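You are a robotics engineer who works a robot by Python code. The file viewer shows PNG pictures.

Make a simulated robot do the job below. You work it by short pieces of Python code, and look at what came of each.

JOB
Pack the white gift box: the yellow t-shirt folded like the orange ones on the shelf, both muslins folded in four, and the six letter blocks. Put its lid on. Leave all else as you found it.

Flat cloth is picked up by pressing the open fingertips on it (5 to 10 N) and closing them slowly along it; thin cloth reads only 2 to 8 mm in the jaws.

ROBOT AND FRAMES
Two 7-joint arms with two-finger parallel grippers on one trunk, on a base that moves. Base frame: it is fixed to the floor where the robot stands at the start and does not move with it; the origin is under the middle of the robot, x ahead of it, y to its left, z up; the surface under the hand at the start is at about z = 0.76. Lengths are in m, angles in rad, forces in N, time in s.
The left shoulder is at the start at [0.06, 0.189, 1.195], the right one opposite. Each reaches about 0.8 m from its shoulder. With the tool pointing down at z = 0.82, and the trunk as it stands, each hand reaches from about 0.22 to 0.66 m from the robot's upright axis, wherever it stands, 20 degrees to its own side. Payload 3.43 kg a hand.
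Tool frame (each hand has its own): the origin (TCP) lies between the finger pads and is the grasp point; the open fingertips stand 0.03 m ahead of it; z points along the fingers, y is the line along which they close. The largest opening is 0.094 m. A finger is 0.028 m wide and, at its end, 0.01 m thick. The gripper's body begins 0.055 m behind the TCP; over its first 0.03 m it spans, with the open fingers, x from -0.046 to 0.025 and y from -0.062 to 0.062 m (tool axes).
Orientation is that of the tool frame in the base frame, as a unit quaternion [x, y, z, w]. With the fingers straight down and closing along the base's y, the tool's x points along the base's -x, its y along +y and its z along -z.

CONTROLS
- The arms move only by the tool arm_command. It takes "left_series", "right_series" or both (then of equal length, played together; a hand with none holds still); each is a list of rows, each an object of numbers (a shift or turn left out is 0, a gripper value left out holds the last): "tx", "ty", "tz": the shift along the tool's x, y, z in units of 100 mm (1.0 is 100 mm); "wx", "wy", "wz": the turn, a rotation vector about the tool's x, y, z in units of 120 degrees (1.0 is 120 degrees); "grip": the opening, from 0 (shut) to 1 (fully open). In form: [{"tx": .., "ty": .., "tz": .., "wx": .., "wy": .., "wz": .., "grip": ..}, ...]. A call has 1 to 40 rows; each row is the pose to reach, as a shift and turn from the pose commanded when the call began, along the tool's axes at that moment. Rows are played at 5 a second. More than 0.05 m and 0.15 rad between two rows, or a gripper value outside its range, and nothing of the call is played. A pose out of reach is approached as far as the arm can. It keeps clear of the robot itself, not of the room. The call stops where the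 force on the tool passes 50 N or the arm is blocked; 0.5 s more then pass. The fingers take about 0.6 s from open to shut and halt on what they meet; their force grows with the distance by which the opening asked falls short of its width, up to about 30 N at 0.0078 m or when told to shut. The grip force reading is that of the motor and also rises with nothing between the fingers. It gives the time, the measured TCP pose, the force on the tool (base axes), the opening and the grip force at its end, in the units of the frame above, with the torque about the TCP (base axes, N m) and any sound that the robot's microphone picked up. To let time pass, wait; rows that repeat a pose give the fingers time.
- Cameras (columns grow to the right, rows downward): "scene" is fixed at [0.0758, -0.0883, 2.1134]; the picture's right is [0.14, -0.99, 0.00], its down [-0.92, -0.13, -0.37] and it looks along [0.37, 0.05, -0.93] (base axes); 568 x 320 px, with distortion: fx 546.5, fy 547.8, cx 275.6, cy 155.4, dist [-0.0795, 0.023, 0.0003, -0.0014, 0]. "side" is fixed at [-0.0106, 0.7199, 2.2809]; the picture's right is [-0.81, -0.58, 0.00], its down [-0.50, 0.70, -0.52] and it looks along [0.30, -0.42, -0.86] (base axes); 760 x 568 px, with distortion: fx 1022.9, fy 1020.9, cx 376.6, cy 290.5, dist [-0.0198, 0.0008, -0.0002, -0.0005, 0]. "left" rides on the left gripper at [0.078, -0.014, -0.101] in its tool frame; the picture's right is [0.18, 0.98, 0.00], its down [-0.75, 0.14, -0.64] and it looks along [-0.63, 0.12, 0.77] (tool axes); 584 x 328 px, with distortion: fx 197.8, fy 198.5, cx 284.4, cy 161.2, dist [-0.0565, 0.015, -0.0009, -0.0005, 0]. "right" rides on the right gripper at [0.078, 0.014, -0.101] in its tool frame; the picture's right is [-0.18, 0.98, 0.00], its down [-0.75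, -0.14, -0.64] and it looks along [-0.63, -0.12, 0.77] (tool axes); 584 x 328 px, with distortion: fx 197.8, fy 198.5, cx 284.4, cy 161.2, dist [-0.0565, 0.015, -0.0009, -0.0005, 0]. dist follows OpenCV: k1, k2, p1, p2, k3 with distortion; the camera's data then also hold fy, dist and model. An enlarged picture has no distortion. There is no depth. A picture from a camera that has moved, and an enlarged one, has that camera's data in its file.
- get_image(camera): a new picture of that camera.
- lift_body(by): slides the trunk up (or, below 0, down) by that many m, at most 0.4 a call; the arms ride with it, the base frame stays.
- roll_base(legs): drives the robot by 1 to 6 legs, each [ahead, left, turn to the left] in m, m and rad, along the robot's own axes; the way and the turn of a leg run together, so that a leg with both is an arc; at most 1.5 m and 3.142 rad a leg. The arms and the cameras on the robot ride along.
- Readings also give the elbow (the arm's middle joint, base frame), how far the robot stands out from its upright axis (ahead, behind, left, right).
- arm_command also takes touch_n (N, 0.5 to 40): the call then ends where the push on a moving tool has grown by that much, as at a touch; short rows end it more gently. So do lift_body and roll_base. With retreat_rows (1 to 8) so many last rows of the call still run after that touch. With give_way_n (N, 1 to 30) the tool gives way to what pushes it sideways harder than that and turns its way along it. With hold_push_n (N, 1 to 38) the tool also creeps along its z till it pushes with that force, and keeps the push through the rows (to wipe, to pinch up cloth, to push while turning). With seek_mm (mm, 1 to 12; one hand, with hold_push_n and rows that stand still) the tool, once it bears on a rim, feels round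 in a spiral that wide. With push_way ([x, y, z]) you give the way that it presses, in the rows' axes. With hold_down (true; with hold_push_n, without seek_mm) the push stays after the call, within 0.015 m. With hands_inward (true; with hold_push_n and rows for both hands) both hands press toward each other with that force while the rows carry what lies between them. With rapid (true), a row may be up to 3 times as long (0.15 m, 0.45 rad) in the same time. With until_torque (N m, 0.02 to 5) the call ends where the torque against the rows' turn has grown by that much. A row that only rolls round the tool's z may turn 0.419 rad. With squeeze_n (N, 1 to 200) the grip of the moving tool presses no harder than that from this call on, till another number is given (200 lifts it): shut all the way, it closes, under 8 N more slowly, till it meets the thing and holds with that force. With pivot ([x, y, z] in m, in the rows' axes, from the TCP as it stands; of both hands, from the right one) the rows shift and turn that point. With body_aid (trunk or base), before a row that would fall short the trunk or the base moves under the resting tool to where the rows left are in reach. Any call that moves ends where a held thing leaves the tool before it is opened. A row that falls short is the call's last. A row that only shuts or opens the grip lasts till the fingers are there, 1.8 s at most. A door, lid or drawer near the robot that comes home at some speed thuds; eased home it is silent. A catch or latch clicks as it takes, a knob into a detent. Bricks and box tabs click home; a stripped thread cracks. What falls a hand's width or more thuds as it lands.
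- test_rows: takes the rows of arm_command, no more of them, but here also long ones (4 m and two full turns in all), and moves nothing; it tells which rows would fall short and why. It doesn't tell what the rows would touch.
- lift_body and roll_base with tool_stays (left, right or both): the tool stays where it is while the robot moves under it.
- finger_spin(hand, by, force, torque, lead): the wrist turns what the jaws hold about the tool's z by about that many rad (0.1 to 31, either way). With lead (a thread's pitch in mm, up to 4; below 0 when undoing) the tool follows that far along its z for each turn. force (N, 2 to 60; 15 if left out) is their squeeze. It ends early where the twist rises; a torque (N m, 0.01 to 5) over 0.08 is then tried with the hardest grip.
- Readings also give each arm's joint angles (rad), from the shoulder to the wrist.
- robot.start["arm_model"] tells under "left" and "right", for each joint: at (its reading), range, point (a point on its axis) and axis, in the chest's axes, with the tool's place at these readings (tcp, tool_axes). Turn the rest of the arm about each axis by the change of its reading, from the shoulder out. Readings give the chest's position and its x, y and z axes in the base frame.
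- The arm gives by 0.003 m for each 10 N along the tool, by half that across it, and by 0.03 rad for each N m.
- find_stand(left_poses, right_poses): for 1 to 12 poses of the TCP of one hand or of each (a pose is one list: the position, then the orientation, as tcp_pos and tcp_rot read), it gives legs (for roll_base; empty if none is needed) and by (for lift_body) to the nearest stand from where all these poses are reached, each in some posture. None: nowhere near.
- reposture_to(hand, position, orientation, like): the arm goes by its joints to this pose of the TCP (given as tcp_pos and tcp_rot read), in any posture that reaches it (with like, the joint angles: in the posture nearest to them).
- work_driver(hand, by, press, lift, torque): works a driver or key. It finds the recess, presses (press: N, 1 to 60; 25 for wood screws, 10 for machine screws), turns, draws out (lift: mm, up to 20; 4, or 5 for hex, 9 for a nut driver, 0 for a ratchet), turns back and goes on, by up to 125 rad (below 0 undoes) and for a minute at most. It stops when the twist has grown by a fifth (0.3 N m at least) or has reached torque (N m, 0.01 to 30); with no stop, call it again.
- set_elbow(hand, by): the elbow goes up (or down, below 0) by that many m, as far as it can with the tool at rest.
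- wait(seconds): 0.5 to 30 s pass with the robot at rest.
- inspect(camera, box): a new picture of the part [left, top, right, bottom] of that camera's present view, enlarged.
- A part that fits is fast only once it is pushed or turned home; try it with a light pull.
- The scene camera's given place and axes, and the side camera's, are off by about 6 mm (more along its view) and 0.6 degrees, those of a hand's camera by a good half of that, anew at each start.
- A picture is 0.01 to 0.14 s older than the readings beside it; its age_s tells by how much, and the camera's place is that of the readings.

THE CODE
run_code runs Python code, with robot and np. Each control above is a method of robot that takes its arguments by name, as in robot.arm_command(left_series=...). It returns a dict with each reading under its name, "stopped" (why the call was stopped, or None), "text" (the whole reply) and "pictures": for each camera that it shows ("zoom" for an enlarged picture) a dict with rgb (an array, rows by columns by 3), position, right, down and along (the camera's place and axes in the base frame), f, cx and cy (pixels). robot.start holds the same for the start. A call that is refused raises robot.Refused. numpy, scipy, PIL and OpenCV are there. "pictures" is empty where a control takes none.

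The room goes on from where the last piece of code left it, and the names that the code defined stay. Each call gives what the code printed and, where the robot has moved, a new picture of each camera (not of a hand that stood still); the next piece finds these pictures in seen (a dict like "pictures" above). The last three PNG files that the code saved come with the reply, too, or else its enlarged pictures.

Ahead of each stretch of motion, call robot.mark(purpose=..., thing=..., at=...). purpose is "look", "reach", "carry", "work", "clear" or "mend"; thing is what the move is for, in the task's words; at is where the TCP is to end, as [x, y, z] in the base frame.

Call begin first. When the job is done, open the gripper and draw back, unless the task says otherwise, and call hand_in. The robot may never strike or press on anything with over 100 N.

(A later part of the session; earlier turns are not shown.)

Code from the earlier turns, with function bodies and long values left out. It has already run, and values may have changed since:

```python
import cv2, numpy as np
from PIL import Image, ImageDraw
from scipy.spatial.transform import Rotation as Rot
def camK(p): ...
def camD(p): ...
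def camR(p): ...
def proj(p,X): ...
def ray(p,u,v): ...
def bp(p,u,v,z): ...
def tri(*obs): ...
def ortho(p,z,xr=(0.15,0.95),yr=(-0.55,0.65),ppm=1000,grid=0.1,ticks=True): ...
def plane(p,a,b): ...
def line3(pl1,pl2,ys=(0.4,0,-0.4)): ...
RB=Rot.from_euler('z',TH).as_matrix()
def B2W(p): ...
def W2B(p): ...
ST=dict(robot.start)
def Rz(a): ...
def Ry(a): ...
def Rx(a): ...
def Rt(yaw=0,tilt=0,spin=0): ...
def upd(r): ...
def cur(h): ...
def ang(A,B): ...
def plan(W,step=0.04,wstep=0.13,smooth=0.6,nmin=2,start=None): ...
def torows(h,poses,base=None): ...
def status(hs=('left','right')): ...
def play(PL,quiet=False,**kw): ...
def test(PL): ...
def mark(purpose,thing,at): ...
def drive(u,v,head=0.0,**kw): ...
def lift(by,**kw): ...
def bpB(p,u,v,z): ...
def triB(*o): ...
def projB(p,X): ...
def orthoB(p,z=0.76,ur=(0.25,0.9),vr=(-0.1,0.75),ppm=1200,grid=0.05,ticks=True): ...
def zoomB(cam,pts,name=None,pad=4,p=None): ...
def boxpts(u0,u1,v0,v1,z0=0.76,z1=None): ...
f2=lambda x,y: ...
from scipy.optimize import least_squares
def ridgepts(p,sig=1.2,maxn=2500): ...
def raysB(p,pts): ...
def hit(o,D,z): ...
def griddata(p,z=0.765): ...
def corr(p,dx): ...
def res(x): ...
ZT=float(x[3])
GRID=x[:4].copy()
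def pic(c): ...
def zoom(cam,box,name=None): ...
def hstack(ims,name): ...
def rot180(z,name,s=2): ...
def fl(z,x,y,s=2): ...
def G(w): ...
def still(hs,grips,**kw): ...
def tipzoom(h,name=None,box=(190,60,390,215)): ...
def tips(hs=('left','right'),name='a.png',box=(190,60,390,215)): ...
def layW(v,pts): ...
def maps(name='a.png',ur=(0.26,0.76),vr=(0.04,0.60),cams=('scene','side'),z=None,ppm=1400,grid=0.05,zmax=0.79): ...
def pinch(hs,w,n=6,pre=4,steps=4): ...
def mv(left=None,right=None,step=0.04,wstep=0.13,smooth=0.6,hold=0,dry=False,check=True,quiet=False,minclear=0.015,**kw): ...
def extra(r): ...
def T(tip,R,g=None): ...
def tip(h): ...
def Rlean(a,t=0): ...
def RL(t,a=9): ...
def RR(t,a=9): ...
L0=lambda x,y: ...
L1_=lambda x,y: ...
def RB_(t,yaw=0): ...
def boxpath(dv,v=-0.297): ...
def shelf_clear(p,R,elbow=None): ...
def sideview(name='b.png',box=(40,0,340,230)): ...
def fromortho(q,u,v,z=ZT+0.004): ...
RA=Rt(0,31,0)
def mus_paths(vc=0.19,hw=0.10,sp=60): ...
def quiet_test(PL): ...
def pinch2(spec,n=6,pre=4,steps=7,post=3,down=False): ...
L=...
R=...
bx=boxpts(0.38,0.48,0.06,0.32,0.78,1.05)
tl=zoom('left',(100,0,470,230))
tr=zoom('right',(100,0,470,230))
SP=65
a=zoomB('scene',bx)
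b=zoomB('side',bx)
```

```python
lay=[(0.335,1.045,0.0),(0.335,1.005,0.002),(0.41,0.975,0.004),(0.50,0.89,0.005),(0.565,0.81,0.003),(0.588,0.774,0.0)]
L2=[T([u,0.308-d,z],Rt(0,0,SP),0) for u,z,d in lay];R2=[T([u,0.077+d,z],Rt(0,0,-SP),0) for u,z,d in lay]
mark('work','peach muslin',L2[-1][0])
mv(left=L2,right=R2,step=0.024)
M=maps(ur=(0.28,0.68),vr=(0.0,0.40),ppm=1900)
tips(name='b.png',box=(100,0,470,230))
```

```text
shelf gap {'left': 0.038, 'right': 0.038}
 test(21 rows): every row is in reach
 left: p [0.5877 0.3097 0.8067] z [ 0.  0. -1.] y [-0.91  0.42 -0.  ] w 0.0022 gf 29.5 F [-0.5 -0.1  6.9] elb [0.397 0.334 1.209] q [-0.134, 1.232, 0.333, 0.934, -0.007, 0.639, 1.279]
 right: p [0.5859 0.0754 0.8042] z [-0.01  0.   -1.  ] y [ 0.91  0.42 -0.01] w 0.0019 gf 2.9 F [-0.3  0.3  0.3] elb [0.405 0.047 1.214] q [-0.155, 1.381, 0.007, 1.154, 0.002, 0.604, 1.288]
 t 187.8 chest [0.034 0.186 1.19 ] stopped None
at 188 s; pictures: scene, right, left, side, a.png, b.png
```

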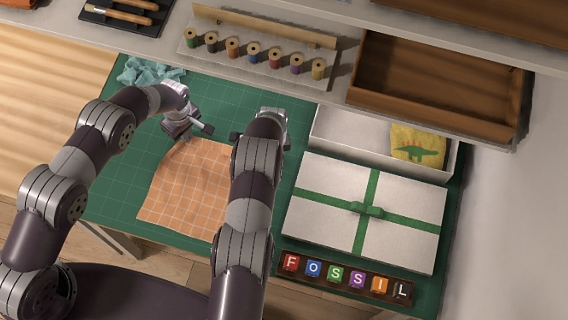

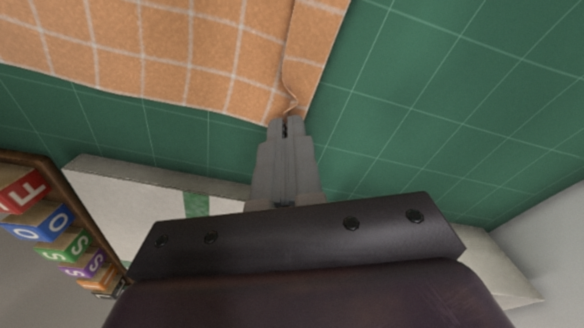

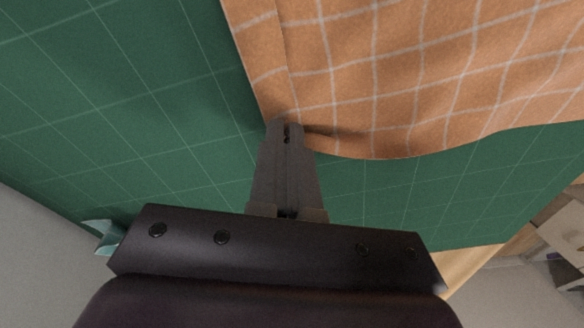

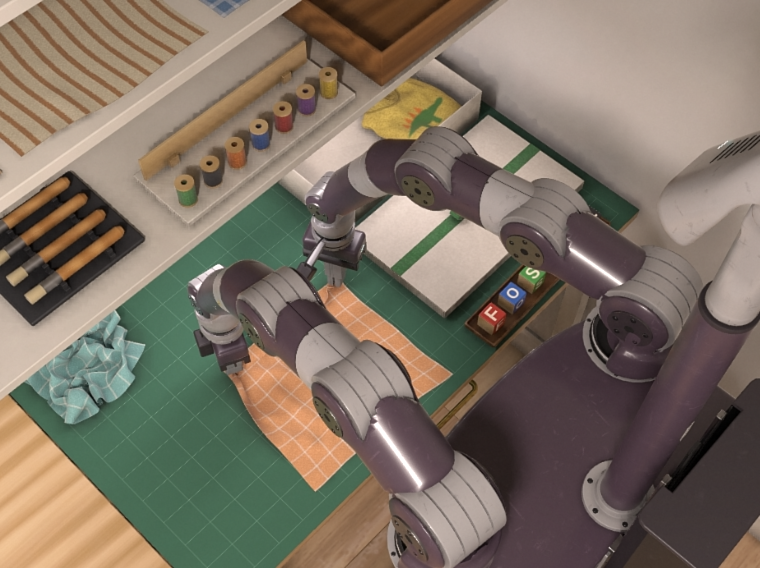

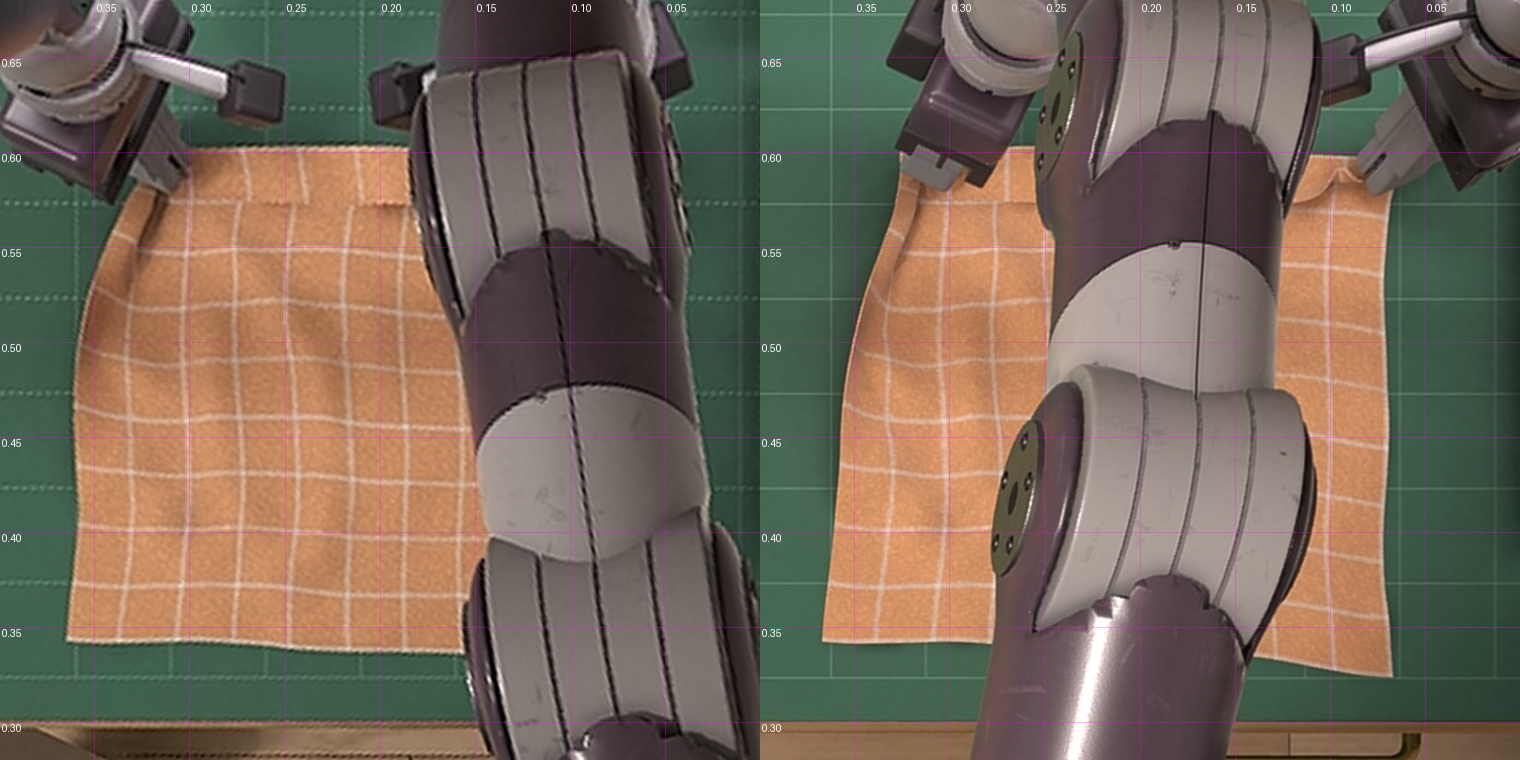

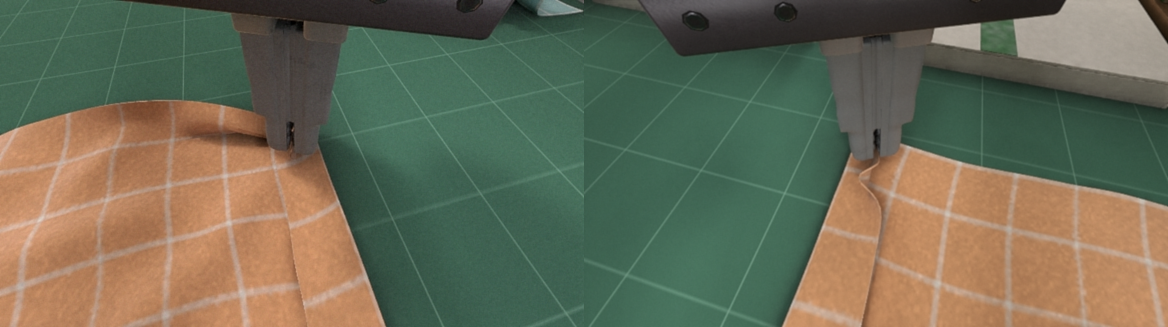

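```python
def fold2_paths(v0,v1,un,uf,far='left',lean=0,tn=6,tf=-6,sf=172):
    s=np.sign(v1-v0);out={}
    prof=[(0,0.80),(0,0.768),(0.08,0.80),(0.28,0.84),(0.55,0.85),(0.8,0.825),(0.95,0.795),(1,0.78)]
    near='right' if far=='left' else 'left';sg=-1 if far=='left' else 1
    out[near]=[T([un,v0+(v1-v0)*f,z],Rx(-s*lean*f)@Rt(0,tn,0),0) for f,z in prof]
    out[far]=[T([uf,v0+(v1-v0)*f,z],Rx(-s*lean*f)@Rt(0,tf,sg*sf),0) for f,z in prof]
    return out
for far,v0,v1 in[('left',0.09,0.345),('right',0.09,0.345),('left',0.345,0.09),('right',0.345,0.09)]:
    P=fold2_paths(v0,v1,0.35,0.468,far)
    near='right' if far=='left' else 'left';sg=-1 if far=='left' else 1
    side={'left':0.36,'right':0.05}
    pre={far:[T([0.52,side[far],0.88],Rt(0,0,0),0),T([0.52,side[far],0.88],Rt(0,0,sg*90),0),T([0.50,v0,0.85],Rt(0,-6,sg*172),0)],
         near:[T([0.40,side[near],0.88],Rt(0,0,0),0),T([0.35,side[near],0.88],Rt(0,0,0),0),T([0.33,v0,0.85],Rt(0,6,0),0)]}
    PL={h:[(p,R,0) for p,R,g in pre[h]+P[h]] for h in P}
    print(far,v0,v1,quiet_test(PL)[:600],'\n')
```

```text
left 0.09 0.345 left hand would fall short: row 3, 4, 5, 6, 7, 8, 9, 10, 11 (row 3: joint 7 at its end (1 is at the shoulder); short by 0.043 m and 0.75 rad; another posture of the arm reaches the last pose; with body_aid the robot looks for a place from which the rows are in reach)
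right hand would fall short: row 8, 9, 10 (row 8: the arm would meet the other arm; short by 0.01 m and 0.0 rad; the last pose is in reach with the trunk moved by 0.05 m; with body_aid the robot looks for a place from which the rows are in reach) 

right 0.09 0.345 right hand would fall short: row 3, 4, 5, 6, 7, 8, 9, 10, 11 (row 3: joint 7 at its end (1 is at the shoulder); short by 0.006 m and 0.454 rad; another posture of the arm reaches the last pose; with body_aid the robot looks for a place from which the rows are in reach) 

left 0.345 0.09 left hand would fall short: row 3, 4, 5, 6, 7, 8, 9, 10, 11 (row 3: joint 7 at its end (1 is at the shoulder); short by 0.003 m and 0.367 rad; another posture of the arm reaches the last pose; with body_aid the robot looks for a place from which the rows are in reach) 

right 0.345 0.09 left hand would fall short: row 8, 9, 10, 11 (row 8: the arm would meet the other arm; short by 0.046 m and 0.0 rad; another posture of the arm reaches the last pose; with body_aid the robot looks for a place from which the rows are in reach)
right hand would fall short: row 3, 4, 5, 6, 7, 8, 9, 10, 11 (row 3: joint 7 at its end (1 is at the shoulder); short by 0.053 m and 0.855 rad; another posture of the arm reaches the last pose; with body_aid the robot looks for a place from which the rows are in reach)
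at 188 s; pictures: scene, side
```

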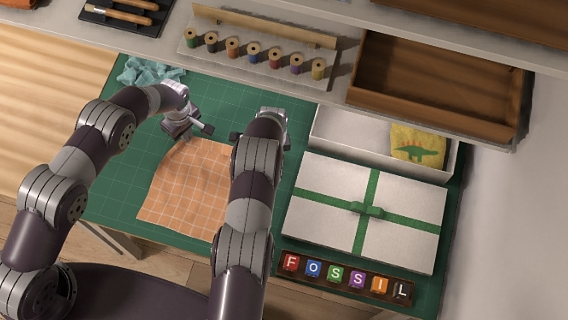

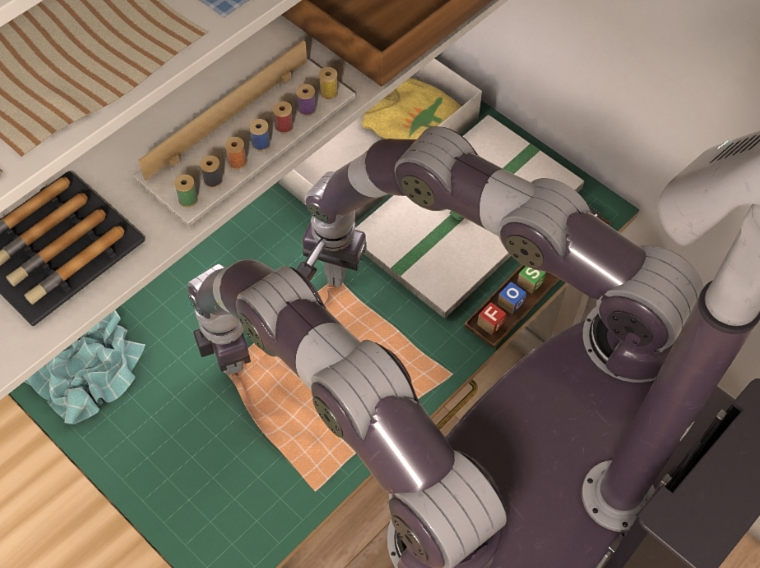

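```python
def torows(h,poses,base=None):
    p0,Rc=cur(h) if base is None else base[:2]
    rows=[];prev=np.zeros(3)
    for p,R,g in poses:
        t=Rc.T@(p-p0)*10; w=Rot.from_matrix(Rc.T@R).as_rotvec();a=np.linalg.norm(w)
        if a>1e-6:
            alt=w*(a-2*np.pi)/a
            if np.linalg.norm(alt-prev)<np.linalg.norm(w-prev): w=alt
        prev=w;w=w/(2*np.pi/3)
        rows.append(dict(tx=float(t[0]),ty=float(t[1]),tz=float(t[2]),wx=float(w[0]),wy=float(w[1]),wz=float(w[2]),grip=float(np.clip(g,0,1))))
    return rows
for far,v0,v1 in[('left',0.09,0.345),('right',0.09,0.345),('left',0.345,0.09),('right',0.345,0.09)]:
    P=fold2_paths(v0,v1,0.35,0.468,far,sf=165)
    near='right' if far=='left' else 'left';sg=-1 if far=='left' else 1
    side={'left':0.36,'right':0.05}
    pre={far:[T([0.52,side[far],0.88],Rt(0,0,0),0),T([0.52,side[far],0.88],Rt(0,0,sg*90),0),T([0.52,side[far],0.88],Rt(0,0,sg*135),0),T([0.50,v0,0.85],Rt(0,-6,sg*165),0)],
         near:[T([0.40,side[near],0.88],Rt(0,0,0),0)]+[T([0.35,side[near],0.88],Rt(0,0,0),0)]*2+[T([0.33,v0,0.85],Rt(0,6,0),0)]}
    PL={h:[(p,R,0) for p,R,g in pre[h]+P[h]] for h in P}
    print(far,v0,v1,quiet_test(PL)[:600],'\n')
```

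```text
left 0.09 0.345 every row is in reach 

right 0.09 0.345 every row is in reach 

left 0.345 0.09 every row is in reach 

right 0.345 0.09 left hand would fall short: row 9 (row 9: the arm would meet the other arm; short by 0.026 m and 0.0 rad; another posture of the arm reaches the last pose; with body_aid the robot looks for a place from which the rows are in reach)
at 188 s; pictures: scene, side
```

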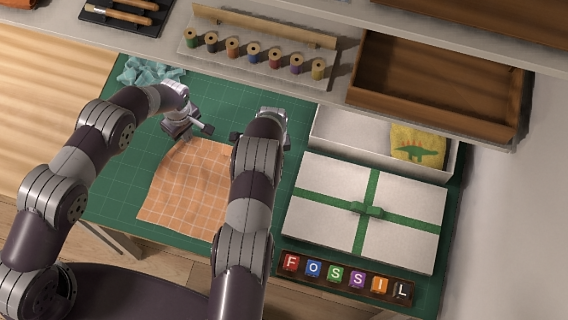

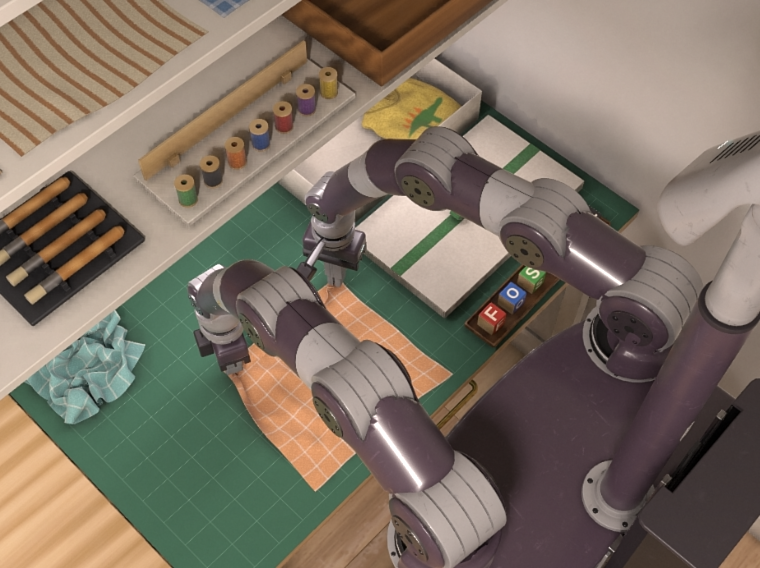

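```python
prof=[(0.0,0.79,0.0),(0.15,0.835,0.25),(0.45,0.86,0.6),(0.75,0.83,0.9),(0.93,0.795,1),(1,0.782,1)]
L=[T([0.588+(0.357-0.588)*f,0.31+0.022*g,z],Rt(0,4*g,SP*(1-g)),0) for f,z,g in prof]
R=[T([0.586+(0.345-0.586)*f,0.076+0.008*g,z],Rt(0,4*g,-SP*(1-g)),0) for f,z,g in prof]
mark('work','peach muslin first fold',L[-1][0])
mv(left=L,right=R,step=0.02,wstep=0.11)
M=maps(ur=(0.28,0.56),vr=(0.02,0.40),ppm=2000,grid=0.02)
tips(name='b.png',box=(100,0,470,230))
```

```text
shelf gap {'left': 0.033, 'right': 0.035}
 test(17 rows): every row is in reach
 left: p [0.3543 0.3323 0.8095] z [ 0.07 -0.   -1.  ] y [ 0.  1. -0.] w 0.0022 gf 29.8 F [-0.1  0.4  0.5] elb [0.28  0.343 1.281] q [-0.169, 0.265, 1.484, 1.299, -0.307, 0.028, 0.473]
 right: p [0.3442 0.0861 0.8102] z [ 0.07 -0.   -1.  ] y [ 0.  1. -0.] w 0.0019 gf 3.1 F [-0.3 -0.5  0.1] elb [0.27  0.064 1.281] q [-0.356, 0.258, 1.491, 1.29, -0.651, 0.044, 1.009]
 t 191.6 chest [0.032 0.187 1.189] stopped None
at 192 s; pictures: scene, right, left, side, a.png, b.png
```

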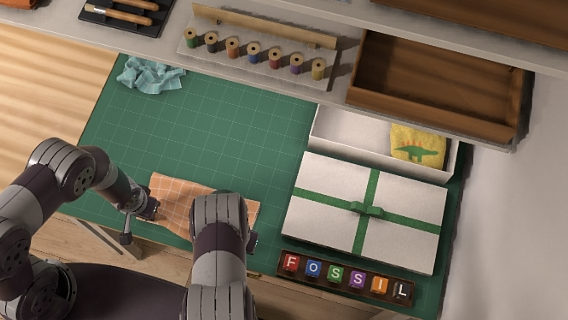

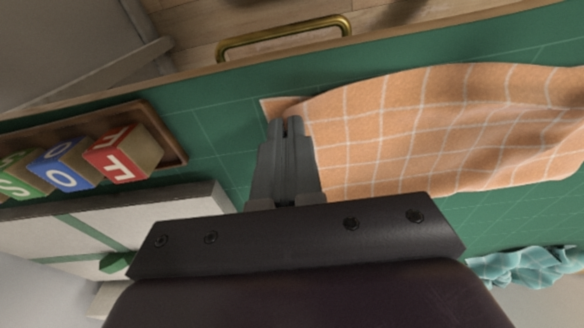

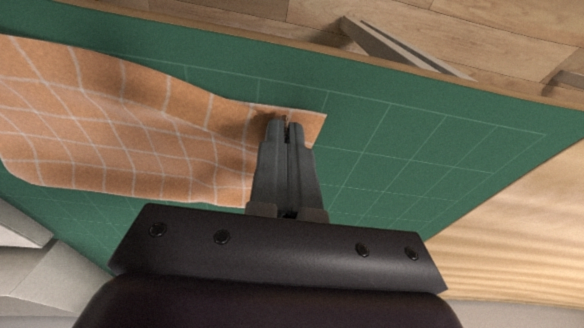

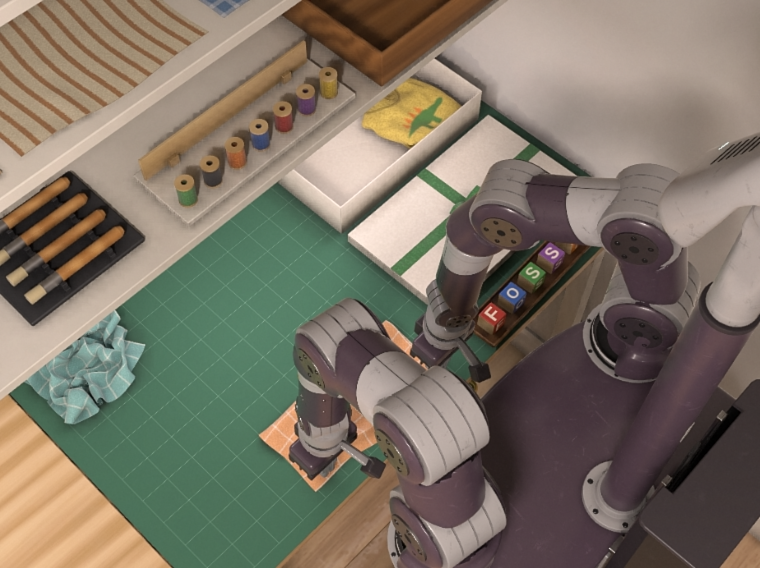

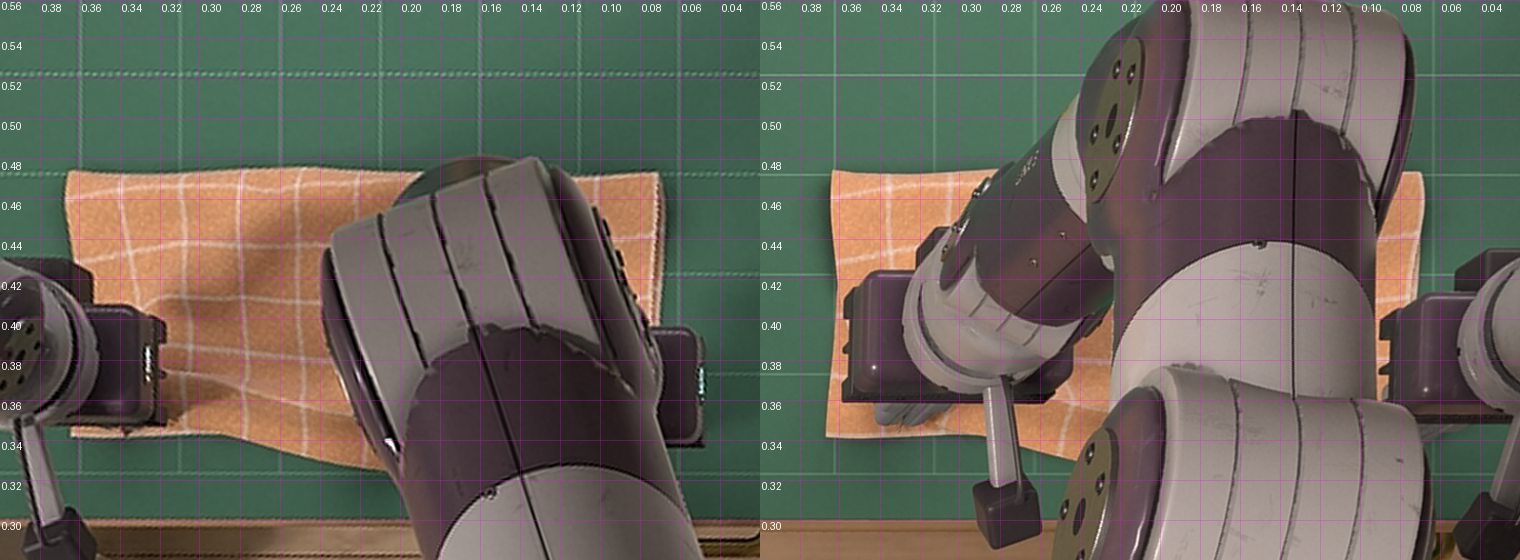

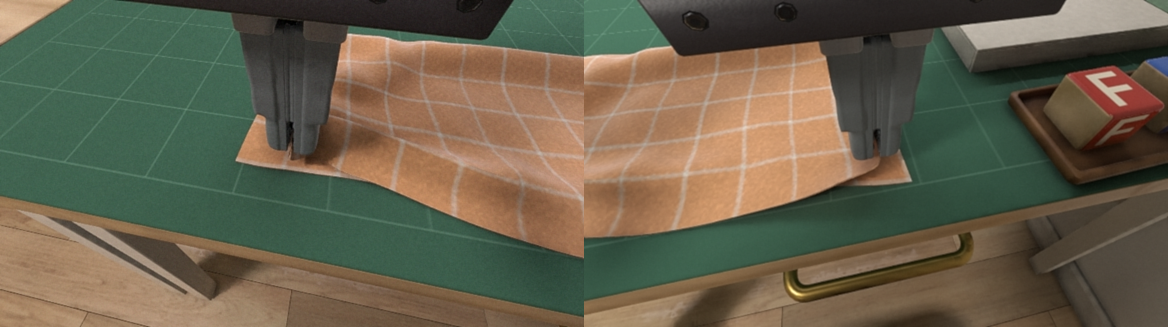

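```python
R4=Rt(0,3,0)
L=[T([0.358,0.337,0.777],R4,0),T([0.358,0.349,0.776],R4,G(0.02)),T([0.358,0.378,0.776],R4,G(0.022)),T([0.37,0.39,0.83],R4,G(0.03)),T([0.43,0.39,0.88],Rt(0,0,-45),G(0.033))]
R=[T([0.346,0.083,0.775],R4,0),T([0.346,0.072,0.774],R4,G(0.02)),T([0.346,0.050,0.774],R4,G(0.022)),T([0.346,0.055,0.83],R4,G(0.03)),T([0.345,0.06,0.87],Rt(0,3,0),G(0.033))]
mark('clear','peach muslin',L[-1][0])
mv(left=L,right=R,step=0.016,smooth=0.3)
M=maps(ur=(0.28,0.56),vr=(0.02,0.40),ppm=2000,grid=0.02)
tips(name='b.png',box=(150,0,450,200))
```

```text
shelf gap {'left': 0.134, 'right': 0.248}
 test(14 rows): left hand would fall short: row 12, 13, 14 (row 12: the arm can't take that pose from this posture; short by 0.014 m and 0.122 rad; another posture of the arm reaches the last pose; with body_aid the robot looks for a place from which the rows are in reach)
Traceback (most recent call last):
  File "code80", line 6, in <module>
    mv(left=L,right=R,step=0.016,smooth=0.3)
    ~~^^^^^^^^^^^^^^^^^^^^^^^^^^^^^^^^^^^^^^
  File "code32", line 23, in mv
    if check and not test(PL): raise RuntimeError('not in reach')
                               ^^^^^^^^^^^^^^^^^^^^^^^^^^^^^^^^^^
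RuntimeError: not in reach
at 192 s; pictures: scene, side
```

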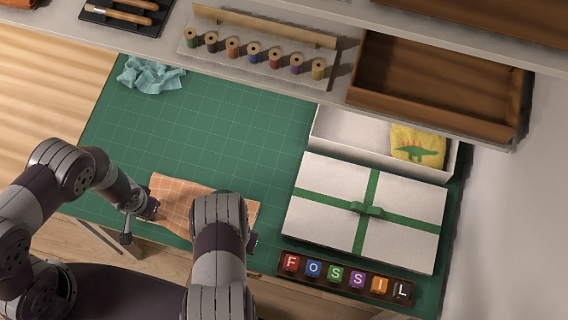

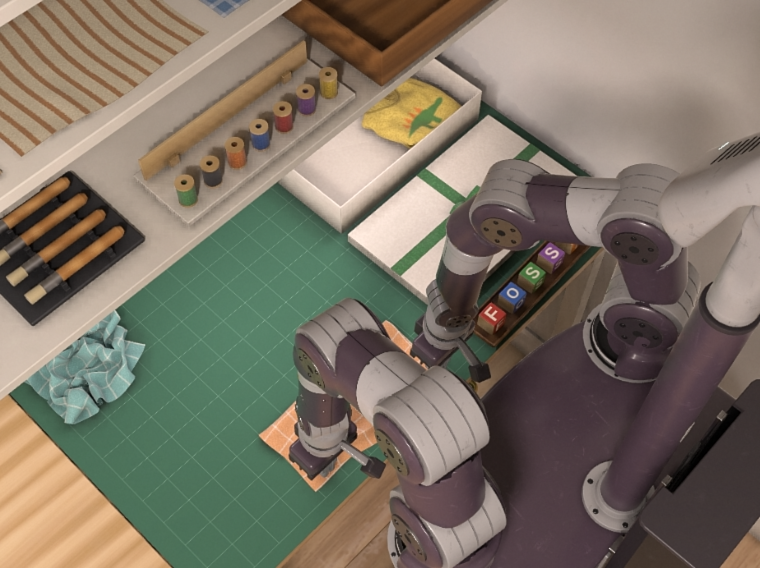

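```python
R1=Rt(0,0,0);R4=Rt(0,-4,0)
L=[T([0.358,0.337,0.777],R1,0),T([0.358,0.349,0.776],R4,G(0.02)),T([0.358,0.378,0.776],R4,G(0.022)),T([0.37,0.39,0.83],R4,G(0.03)),T([0.43,0.39,0.88],Rt(0,-3,-45),G(0.033))]
R=[T([0.346,0.083,0.775],R1,0),T([0.346,0.072,0.774],R4,G(0.02)),T([0.346,0.050,0.774],R4,G(0.022)),T([0.346,0.055,0.83],R4,G(0.03)),T([0.345,0.06,0.87],R4,G(0.033))]
mv(left=L,right=R,step=0.016,smooth=0.3)
M=maps(ur=(0.28,0.56),vr=(0.02,0.40),ppm=2000,grid=0.02)
tips(name='b.png',box=(150,0,450,200))
```

```text
shelf gap {'left': 0.131, 'right': 0.219}
 test(14 rows): every row is in reach
 left: p [0.432  0.3894 0.9108] z [-0.05  0.   -1.  ] y [ 0.71  0.71 -0.03] w 0.0322 gf 0.0 F [-0.1  0.1  0.3] elb [0.352 0.386 1.375] q [0.038, 0.866, -0.04, 2.114, -0.014, 0.251, -0.81]
 right: p [0.3467 0.0595 0.9004] z [-0.07 -0.   -1.  ] y [ 0.  1. -0.] w 0.0329 gf 0.1 F [-0.6 -0.3 -0.1] elb [0.345 0.056 1.378] q [-0.227, 0.89, -0.112, 2.438, -0.82, -0.019, 1.047]
 t 195.1 chest [0.033 0.187 1.189] stopped None
at 195 s; pictures: scene, right, left, side, a.png, b.png
```

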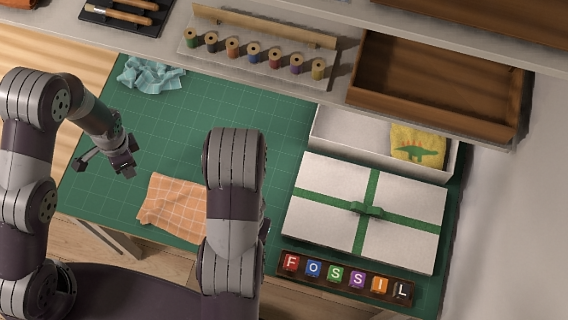

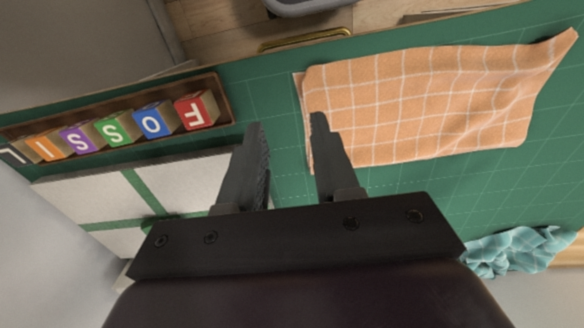

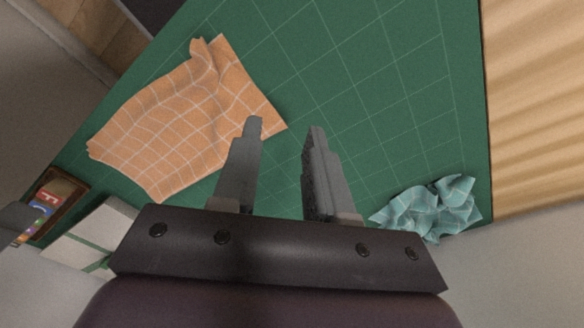

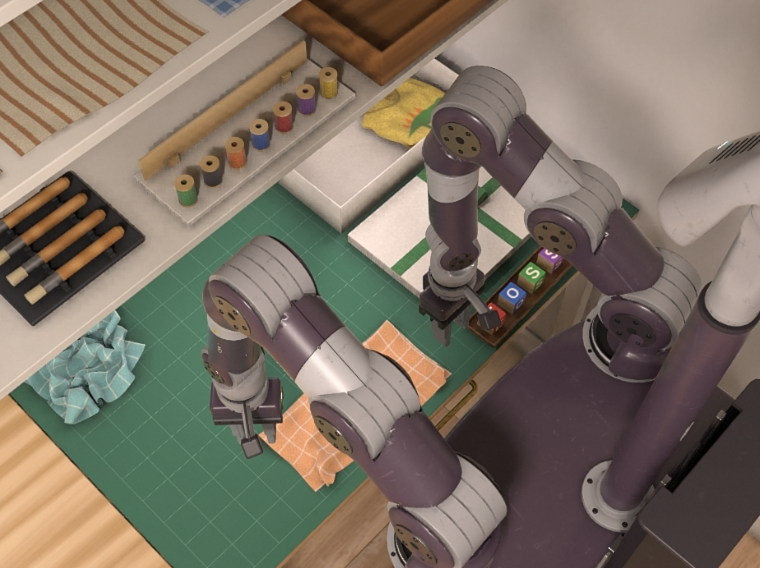

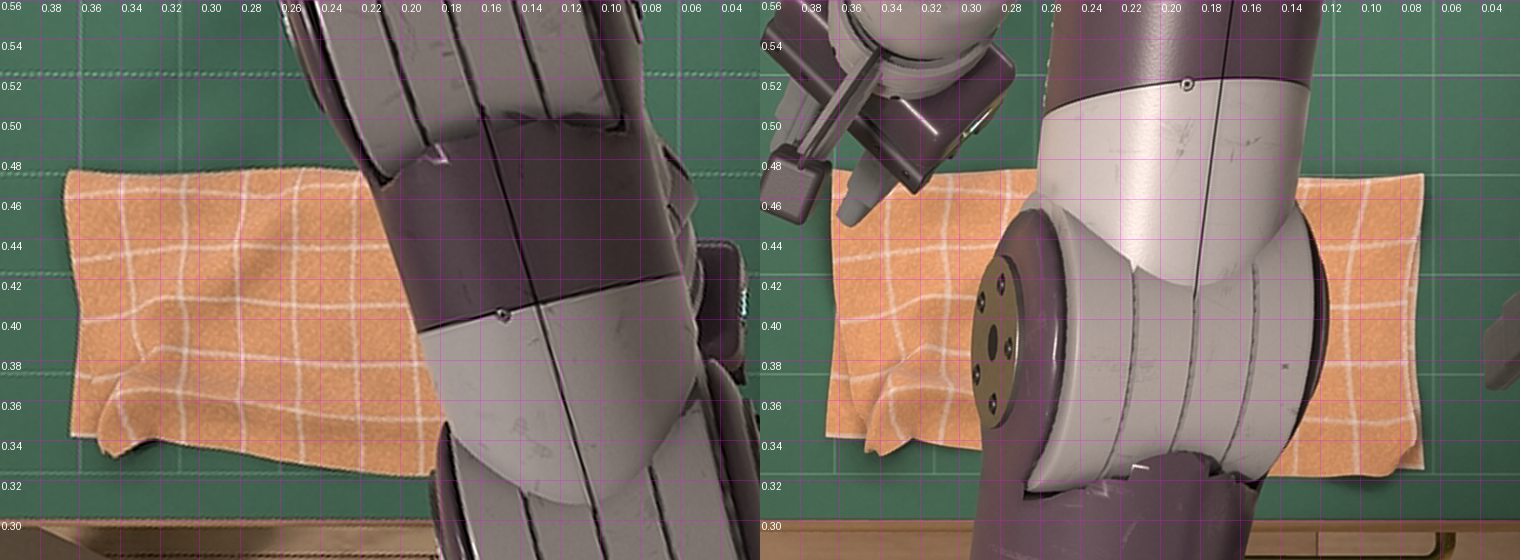

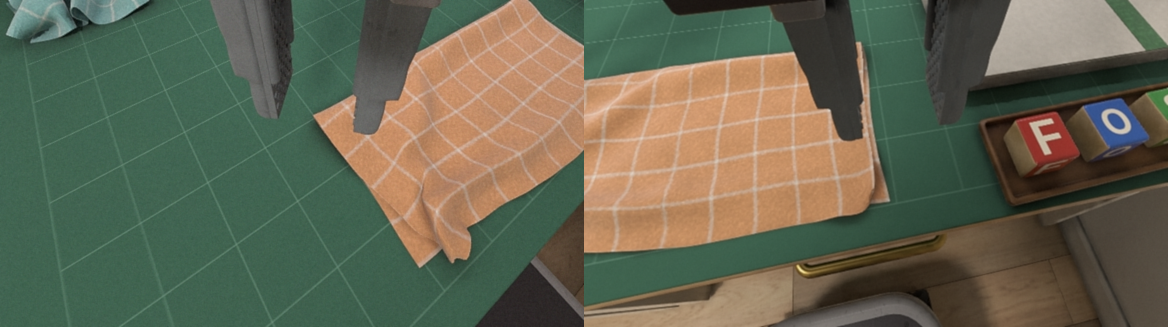

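```python
def RFar(sp=-180,lean=0): return Rx(-lean)@Rt(0,-6,sp)
def RNear(lean=0,t=4): return Rx(-lean)@Rt(0,t,0)
AL=[T([0.48,0.28,0.88],Rt(0,-4,-110),G(0.035)),T([0.46,0.10,0.83],RFar(-175)),T([0.456,0.078,0.80],RFar()),T([0.456,0.078,0.771],RFar())]
AR=[T([0.34,0.04,0.85],RNear(0,0),G(0.035)),T([0.342,0.07,0.81],RNear(0,2)),T([0.346,0.079,0.795],RNear()),T([0.346,0.079,0.771],RNear())]
prof=[(0,0.771),(0.06,0.805),(0.26,0.848),(0.55,0.86),(0.8,0.83),(0.95,0.795),(1,0.782)]
def F2(v0,v1,lean,un=(0.346,0.352),uf=(0.456,0.462),spe=-168):
    FL=[T([uf[0]+(uf[1]-uf[0])*f,v0+(v1-v0)*f,z],RFar(-180+(spe+180)*f,lean*f),0) for f,z in prof]
    FR=[T([un[0]+(un[1]-un[0])*f,v0+(v1-v0)*f,z],RNear(lean*f),0) for f,z in prof]
    return FL,FR
for lean in(0,12):
    FL,FR=F2(0.095,0.342,lean)
    mv(left=AL+FL,right=AR+FR,dry=True,step=0.03)
```

```text
shelf gap {'left': 0.086, 'right': 0.222}
 test(33 rows): every row is in reach
 shelf gap {'left': 0.086, 'right': 0.222}
 test(33 rows): left hand would fall short: row 31, 32, 33 (row 31: joint 3, 7 at its end (1 is at the shoulder); short by 0.021 m and 0.017 rad; another posture of the arm reaches the last pose; with body_aid the robot looks for a place from which the rows are in reach)
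right hand would fall short: row 31 (row 31: the arm would meet the other arm; short by 0.019 m and 0.017 rad; another posture of the arm reaches the last pose; with body_aid the robot looks for a place from which the rows are in reach)
at 195 s; pictures: scene, side
```

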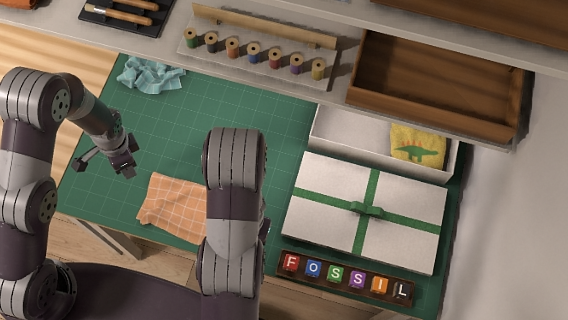

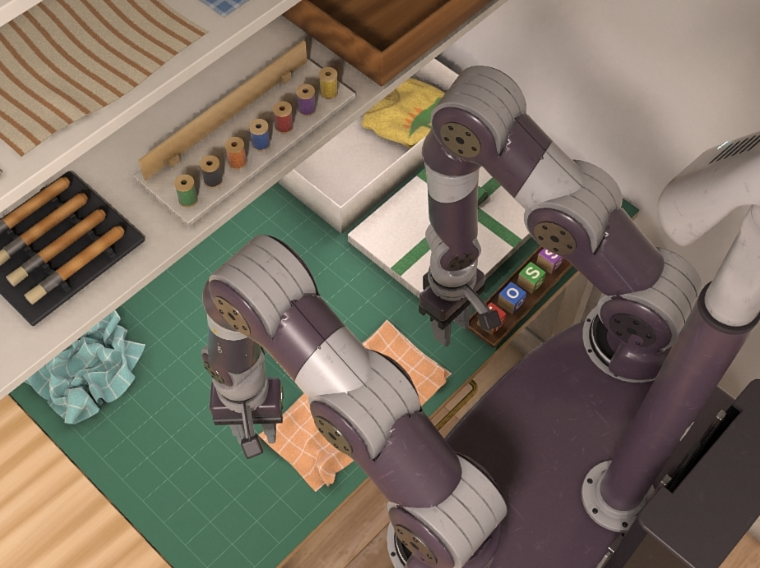

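```python
def RFar(sp=-180,lean=0): return Rx(-lean)@Rt(0,-7,sp)
def RNear(lean=0,t=0): return Rx(-lean)@Rt(0,t,0)
AL=[T([0.48,0.28,0.88],Rt(0,-4,-110),G(0.035)),T([0.46,0.10,0.83],RFar(-175)),T([0.456,0.078,0.80],RFar()),T([0.456,0.078,0.771],RFar())]
AR=[T([0.345,0.05,0.85],RNear(0,-4),G(0.035)),T([0.345,0.07,0.81],RNear(0,-3)),T([0.346,0.079,0.795],RNear(0,-1)),T([0.346,0.079,0.770],RNear())]
FL,FR=F2(0.095,0.342,0)
if mv(left=AL+FL,right=AR+FR,dry=True,step=0.03):
    mark('reach','peach muslin right end',AL[-1][0])
    mv(left=AL,right=AR,step=0.035,smooth=0.4)
    mv(left=FL,right=FR,dry=True,step=0.022)
    tips(box=(170,30,400,200))
```

```text
shelf gap {'left': 0.086, 'right': 0.22}
 test(33 rows): right hand would fall short: row 25 (row 25: the arm would meet the other arm; short by 0.006 m and 0.0 rad; another posture of the arm reaches the last pose; with body_aid the robot looks for a place from which the rows are in reach)
at 195 s; pictures: scene, side
```

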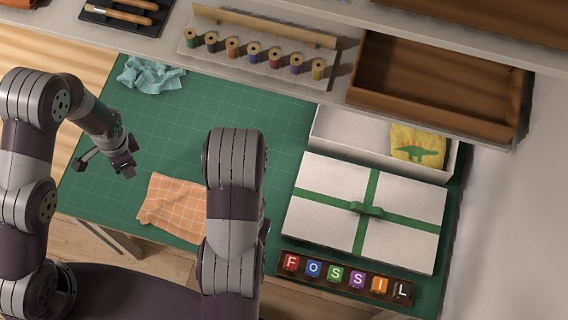

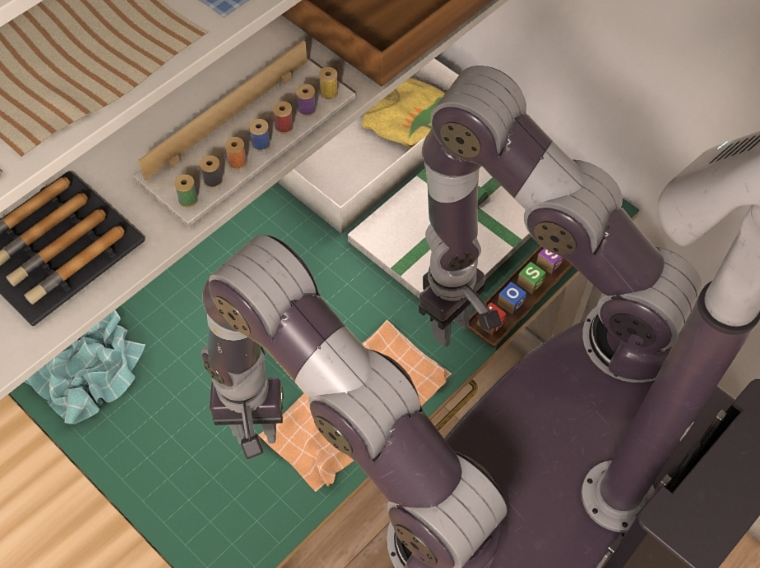

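```python
def F2(v0,v1,un=(0.346,0.352),uf=(0.456,0.462),spe=-168,tn=4,ln=-6,tf=-8):
    FL=[T([uf[0]+(uf[1]-uf[0])*f,v0+(v1-v0)*f,z],Rt(0,-7+(tf+7)*min(1,3*f),-180+(spe+180)*f),0) for f,z in prof]
    FR=[T([un[0]+(un[1]-un[0])*f,v0+(v1-v0)*f,z],RNear(ln*min(1,2*f),tn*min(1,3*f)),0) for f,z in prof]
    return FL,FR
def relF(FL,FR,dv=0.035):
    (pl,Rl,_),(pr,Rr,_)=FL[-1],FR[-1];y=np.array([0,1,0.]);z=np.array([0,0,1.])
    f=lambda p,R:[(p-0.005*z,R,0),(p+0.011*y-0.006*z,R,G(0.02)),(p+dv*y-0.005*z,R,G(0.022))]
    return f(pl,Rl),f(pr,Rr)
for tn,ln,tf,spe in[(4,0,-7,-168),(4,-6,-8,-168),(5,-8,-9,-165),(2,-8,-10,-165),(6,0,-9,-165)]:
    FL,FR=F2(0.095,0.342,tn=tn,ln=ln,tf=tf,spe=spe);a_,b_=relF(FL,FR)
    print(tn,ln,tf,spe,quiet_test(plan({'left':AL+FL+a_,'right':AR+FR+b_},0.03,0.13))[:400])
```

```text
4 0 -7 -168 every row is in reach
4 -6 -8 -168 every row is in reach
5 -8 -9 -165 every row is in reach
2 -8 -10 -165 every row is in reach
6 0 -9 -165 every row is in reach
at 195 s; pictures: scene, side
```

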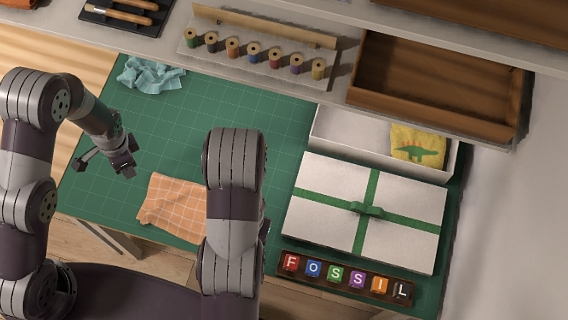

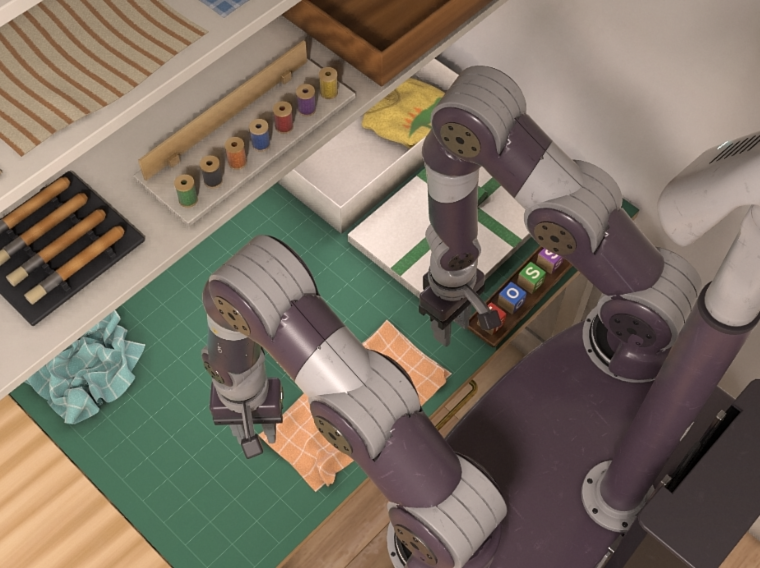

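```python
FL,FR=F2(0.095,0.342,tn=4,ln=-4,tf=-8,spe=-168);a_,b_=relF(FL,FR)
mark('reach','peach muslin right end',AL[-1][0])
mv(left=AL,right=AR,step=0.035,smooth=0.4)
mv(left=FL+a_,right=FR+b_,dry=True,step=0.022)
tips(box=(170,30,400,200))
```

```text
shelf gap {'left': 0.085, 'right': 0.22}
 test(21 rows): every row is in reach
 left: p [0.4602 0.0778 0.8019] z [-0.13  0.   -0.99] y [-0. -1. -0.] w 0.0355 gf 0.9 F [0.4 1.6 5.6] elb [0.346 0.182 1.217] q [-0.649, 1.431, -0.103, 1.251, 0.117, 0.668, -2.59]
 right: p [0.3451 0.0787 0.7995] z [-0.01 -0.   -1.  ] y [ 0.  1. -0.] w 0.0329 gf 0.1 F [-0.4 -0.1  0.1] elb [0.312 0.069 1.276] q [-0.311, 0.515, 1.168, 1.463, -0.559, 0.002, 0.871]
 t 199.7 chest [0.033 0.186 1.189] stopped None
 shelf gap {'left': 0.089, 'right': 0.244}
 test(19 rows): every row is in reach
at 200 s; pictures: scene, right, left, side, a.png
```

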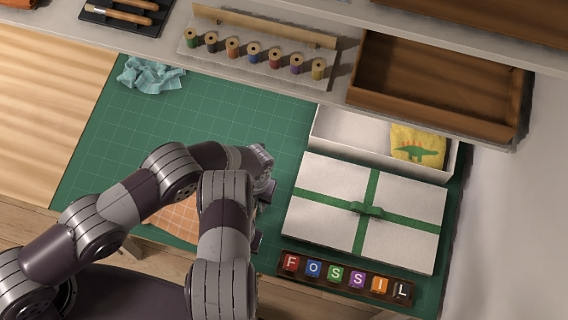

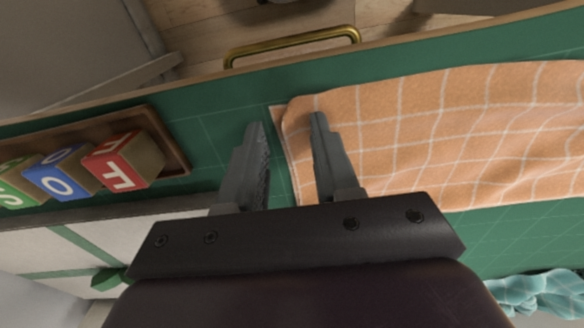

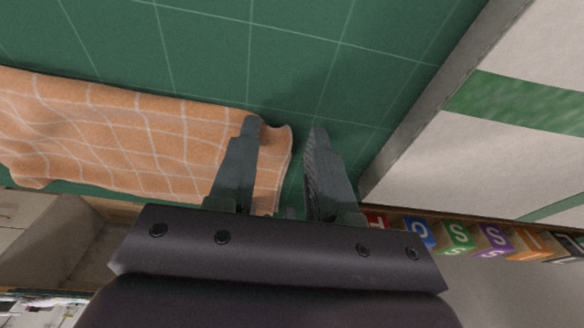

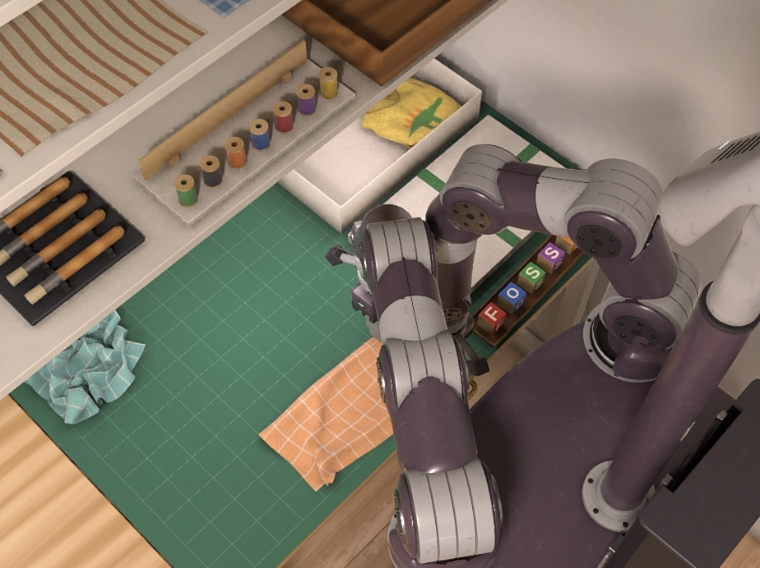

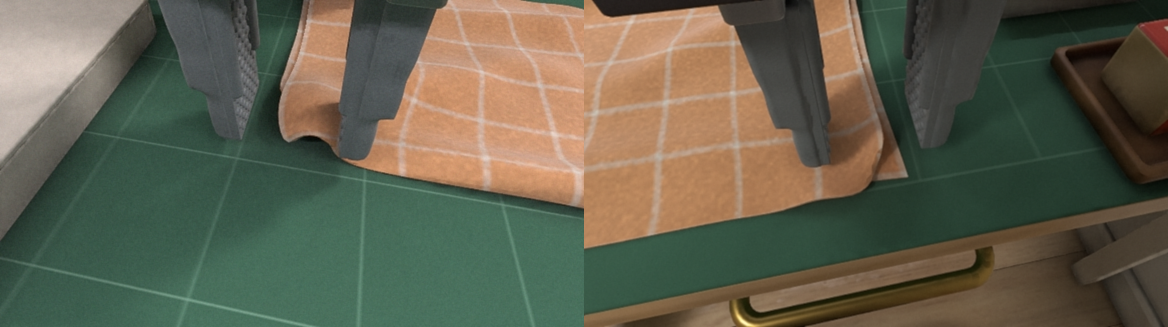

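```python
def gridfit(p,verbose=True,umax=0.88):
    "returns the picture's camera refitted on the mat's grid, and the shift found"
    pts,dirs=ridgepts(p);o,D=raysB(p,pts);_,D2=raysB(p,pts+dirs)
    X=hit(o,D,ZT);d=hit(o,D2,ZT)-X;d/=np.linalg.norm(d,axis=1)[:,None]
    ax=np.where(np.abs(d[:,1])>0.95,0,np.where(np.abs(d[:,0])>0.95,1,-1))
    k=(ax>=0)&(X[:,0]>0.31)&(X[:,0]<umax)&(X[:,1]>-0.39)&(X[:,1]<0.575)&(D[:,2]<-0.35*np.linalg.norm(D,axis=1))
    D,ax,X=D[k],ax[k],X[k];ar=np.arange(len(X))
    def r(x,sc):
        Y=hit(o+x[:3],D@Rot.from_rotvec(x[3:]).as_matrix().T,ZT)
        e=(Y[ar,ax]-GRID[:2][ax]+0.025)%0.05-0.025
        return np.r_[np.tanh(e/sc)*sc/0.002,x[:3]/0.005,x[3:]/0.008]
    x=np.zeros(6)
    for sc in(0.008,0.003,0.001): x=least_squares(r,x,args=(sc,),x_scale=0.01).x
    q=dict(p);q['position']=B2W(o+x[:3]);Rw=RB@Rot.from_rotvec(x[3:]).as_matrix()@RB.T
    for kk in('right','down','along'): q[kk]=Rw@np.array(p[kk])
    if verbose: print(' gridfit n',len(X),'shift',x[:3].round(4),'turn',x[3:].round(4),'med',np.median(np.abs(r(x,0.001)[:-6]))*0.002)
    return q,x
for h in('left','right'):
    p=pic(h);q,x=gridfit(p)
    t=tip(h);o=W2B(p['position']);print(h,t.round(4),(o+x[:3]+Rot.from_rotvec(x[3:]).apply(t-o)).round(4))
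print(ST['left_torque'],ST['right_torque'])
```

```text
gridfit n 1595 shift [ 0.0029  0.0035 -0.0008] turn [ 0.0107  0.0069 -0.0007] med 0.00014148510305392401
left [0.4564 0.0779 0.7721] [0.4585 0.0827 0.7719]
 gridfit n 420 shift [ 0.0017 -0.0006  0.    ] turn [-0.003   0.0013 -0.0004] med 0.00012822135712973332
right [0.3449 0.0786 0.7695] [0.3465 0.0776 0.7695]
[0.06, -0.05, 0.0] [0.01, -0.06, 0.0]
at 200 s; pictures: none, as the robot has not moved
```

```python
pinch2({'left':(0.035,[0,1,0]),'right':(0.034,[0,1,0])},n=9,pre=5)
tips(box=(170,30,400,200))
```

```text
extra: {'left_mean force': [-1.24, -3.0, 9.39], 'right_mean force': [-0.53, -3.89, 9.18]}
 left: p [0.4601 0.0919 0.7954] z [-0.12 -0.01 -0.99] y [-0.   -1.    0.01] w 0.0072 gf 11.5 F [-0.6 -2.5  7.1] elb [0.351 0.19  1.217] q [-0.621, 1.417, -0.082, 1.288, 0.134, 0.62, -2.635]
 right: p [0.3452 0.0927 0.7913] z [ 0.  0. -1.] y [0. 1. 0.] w 0.0055 gf 5.2 F [-0.1 -4.3 10. ] elb [0.312 0.081 1.267] q [-0.363, 0.553, 1.162, 1.424, -0.527, 0.002, 0.89]
 t 203.0 chest [0.032 0.185 1.189] stopped None
 tips {'left': array([0.4564, 0.0917, 0.7656]), 'right': array([0.3452, 0.0927, 0.7613])}
at 203 s; pictures: scene, right, left, side, a.png
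```

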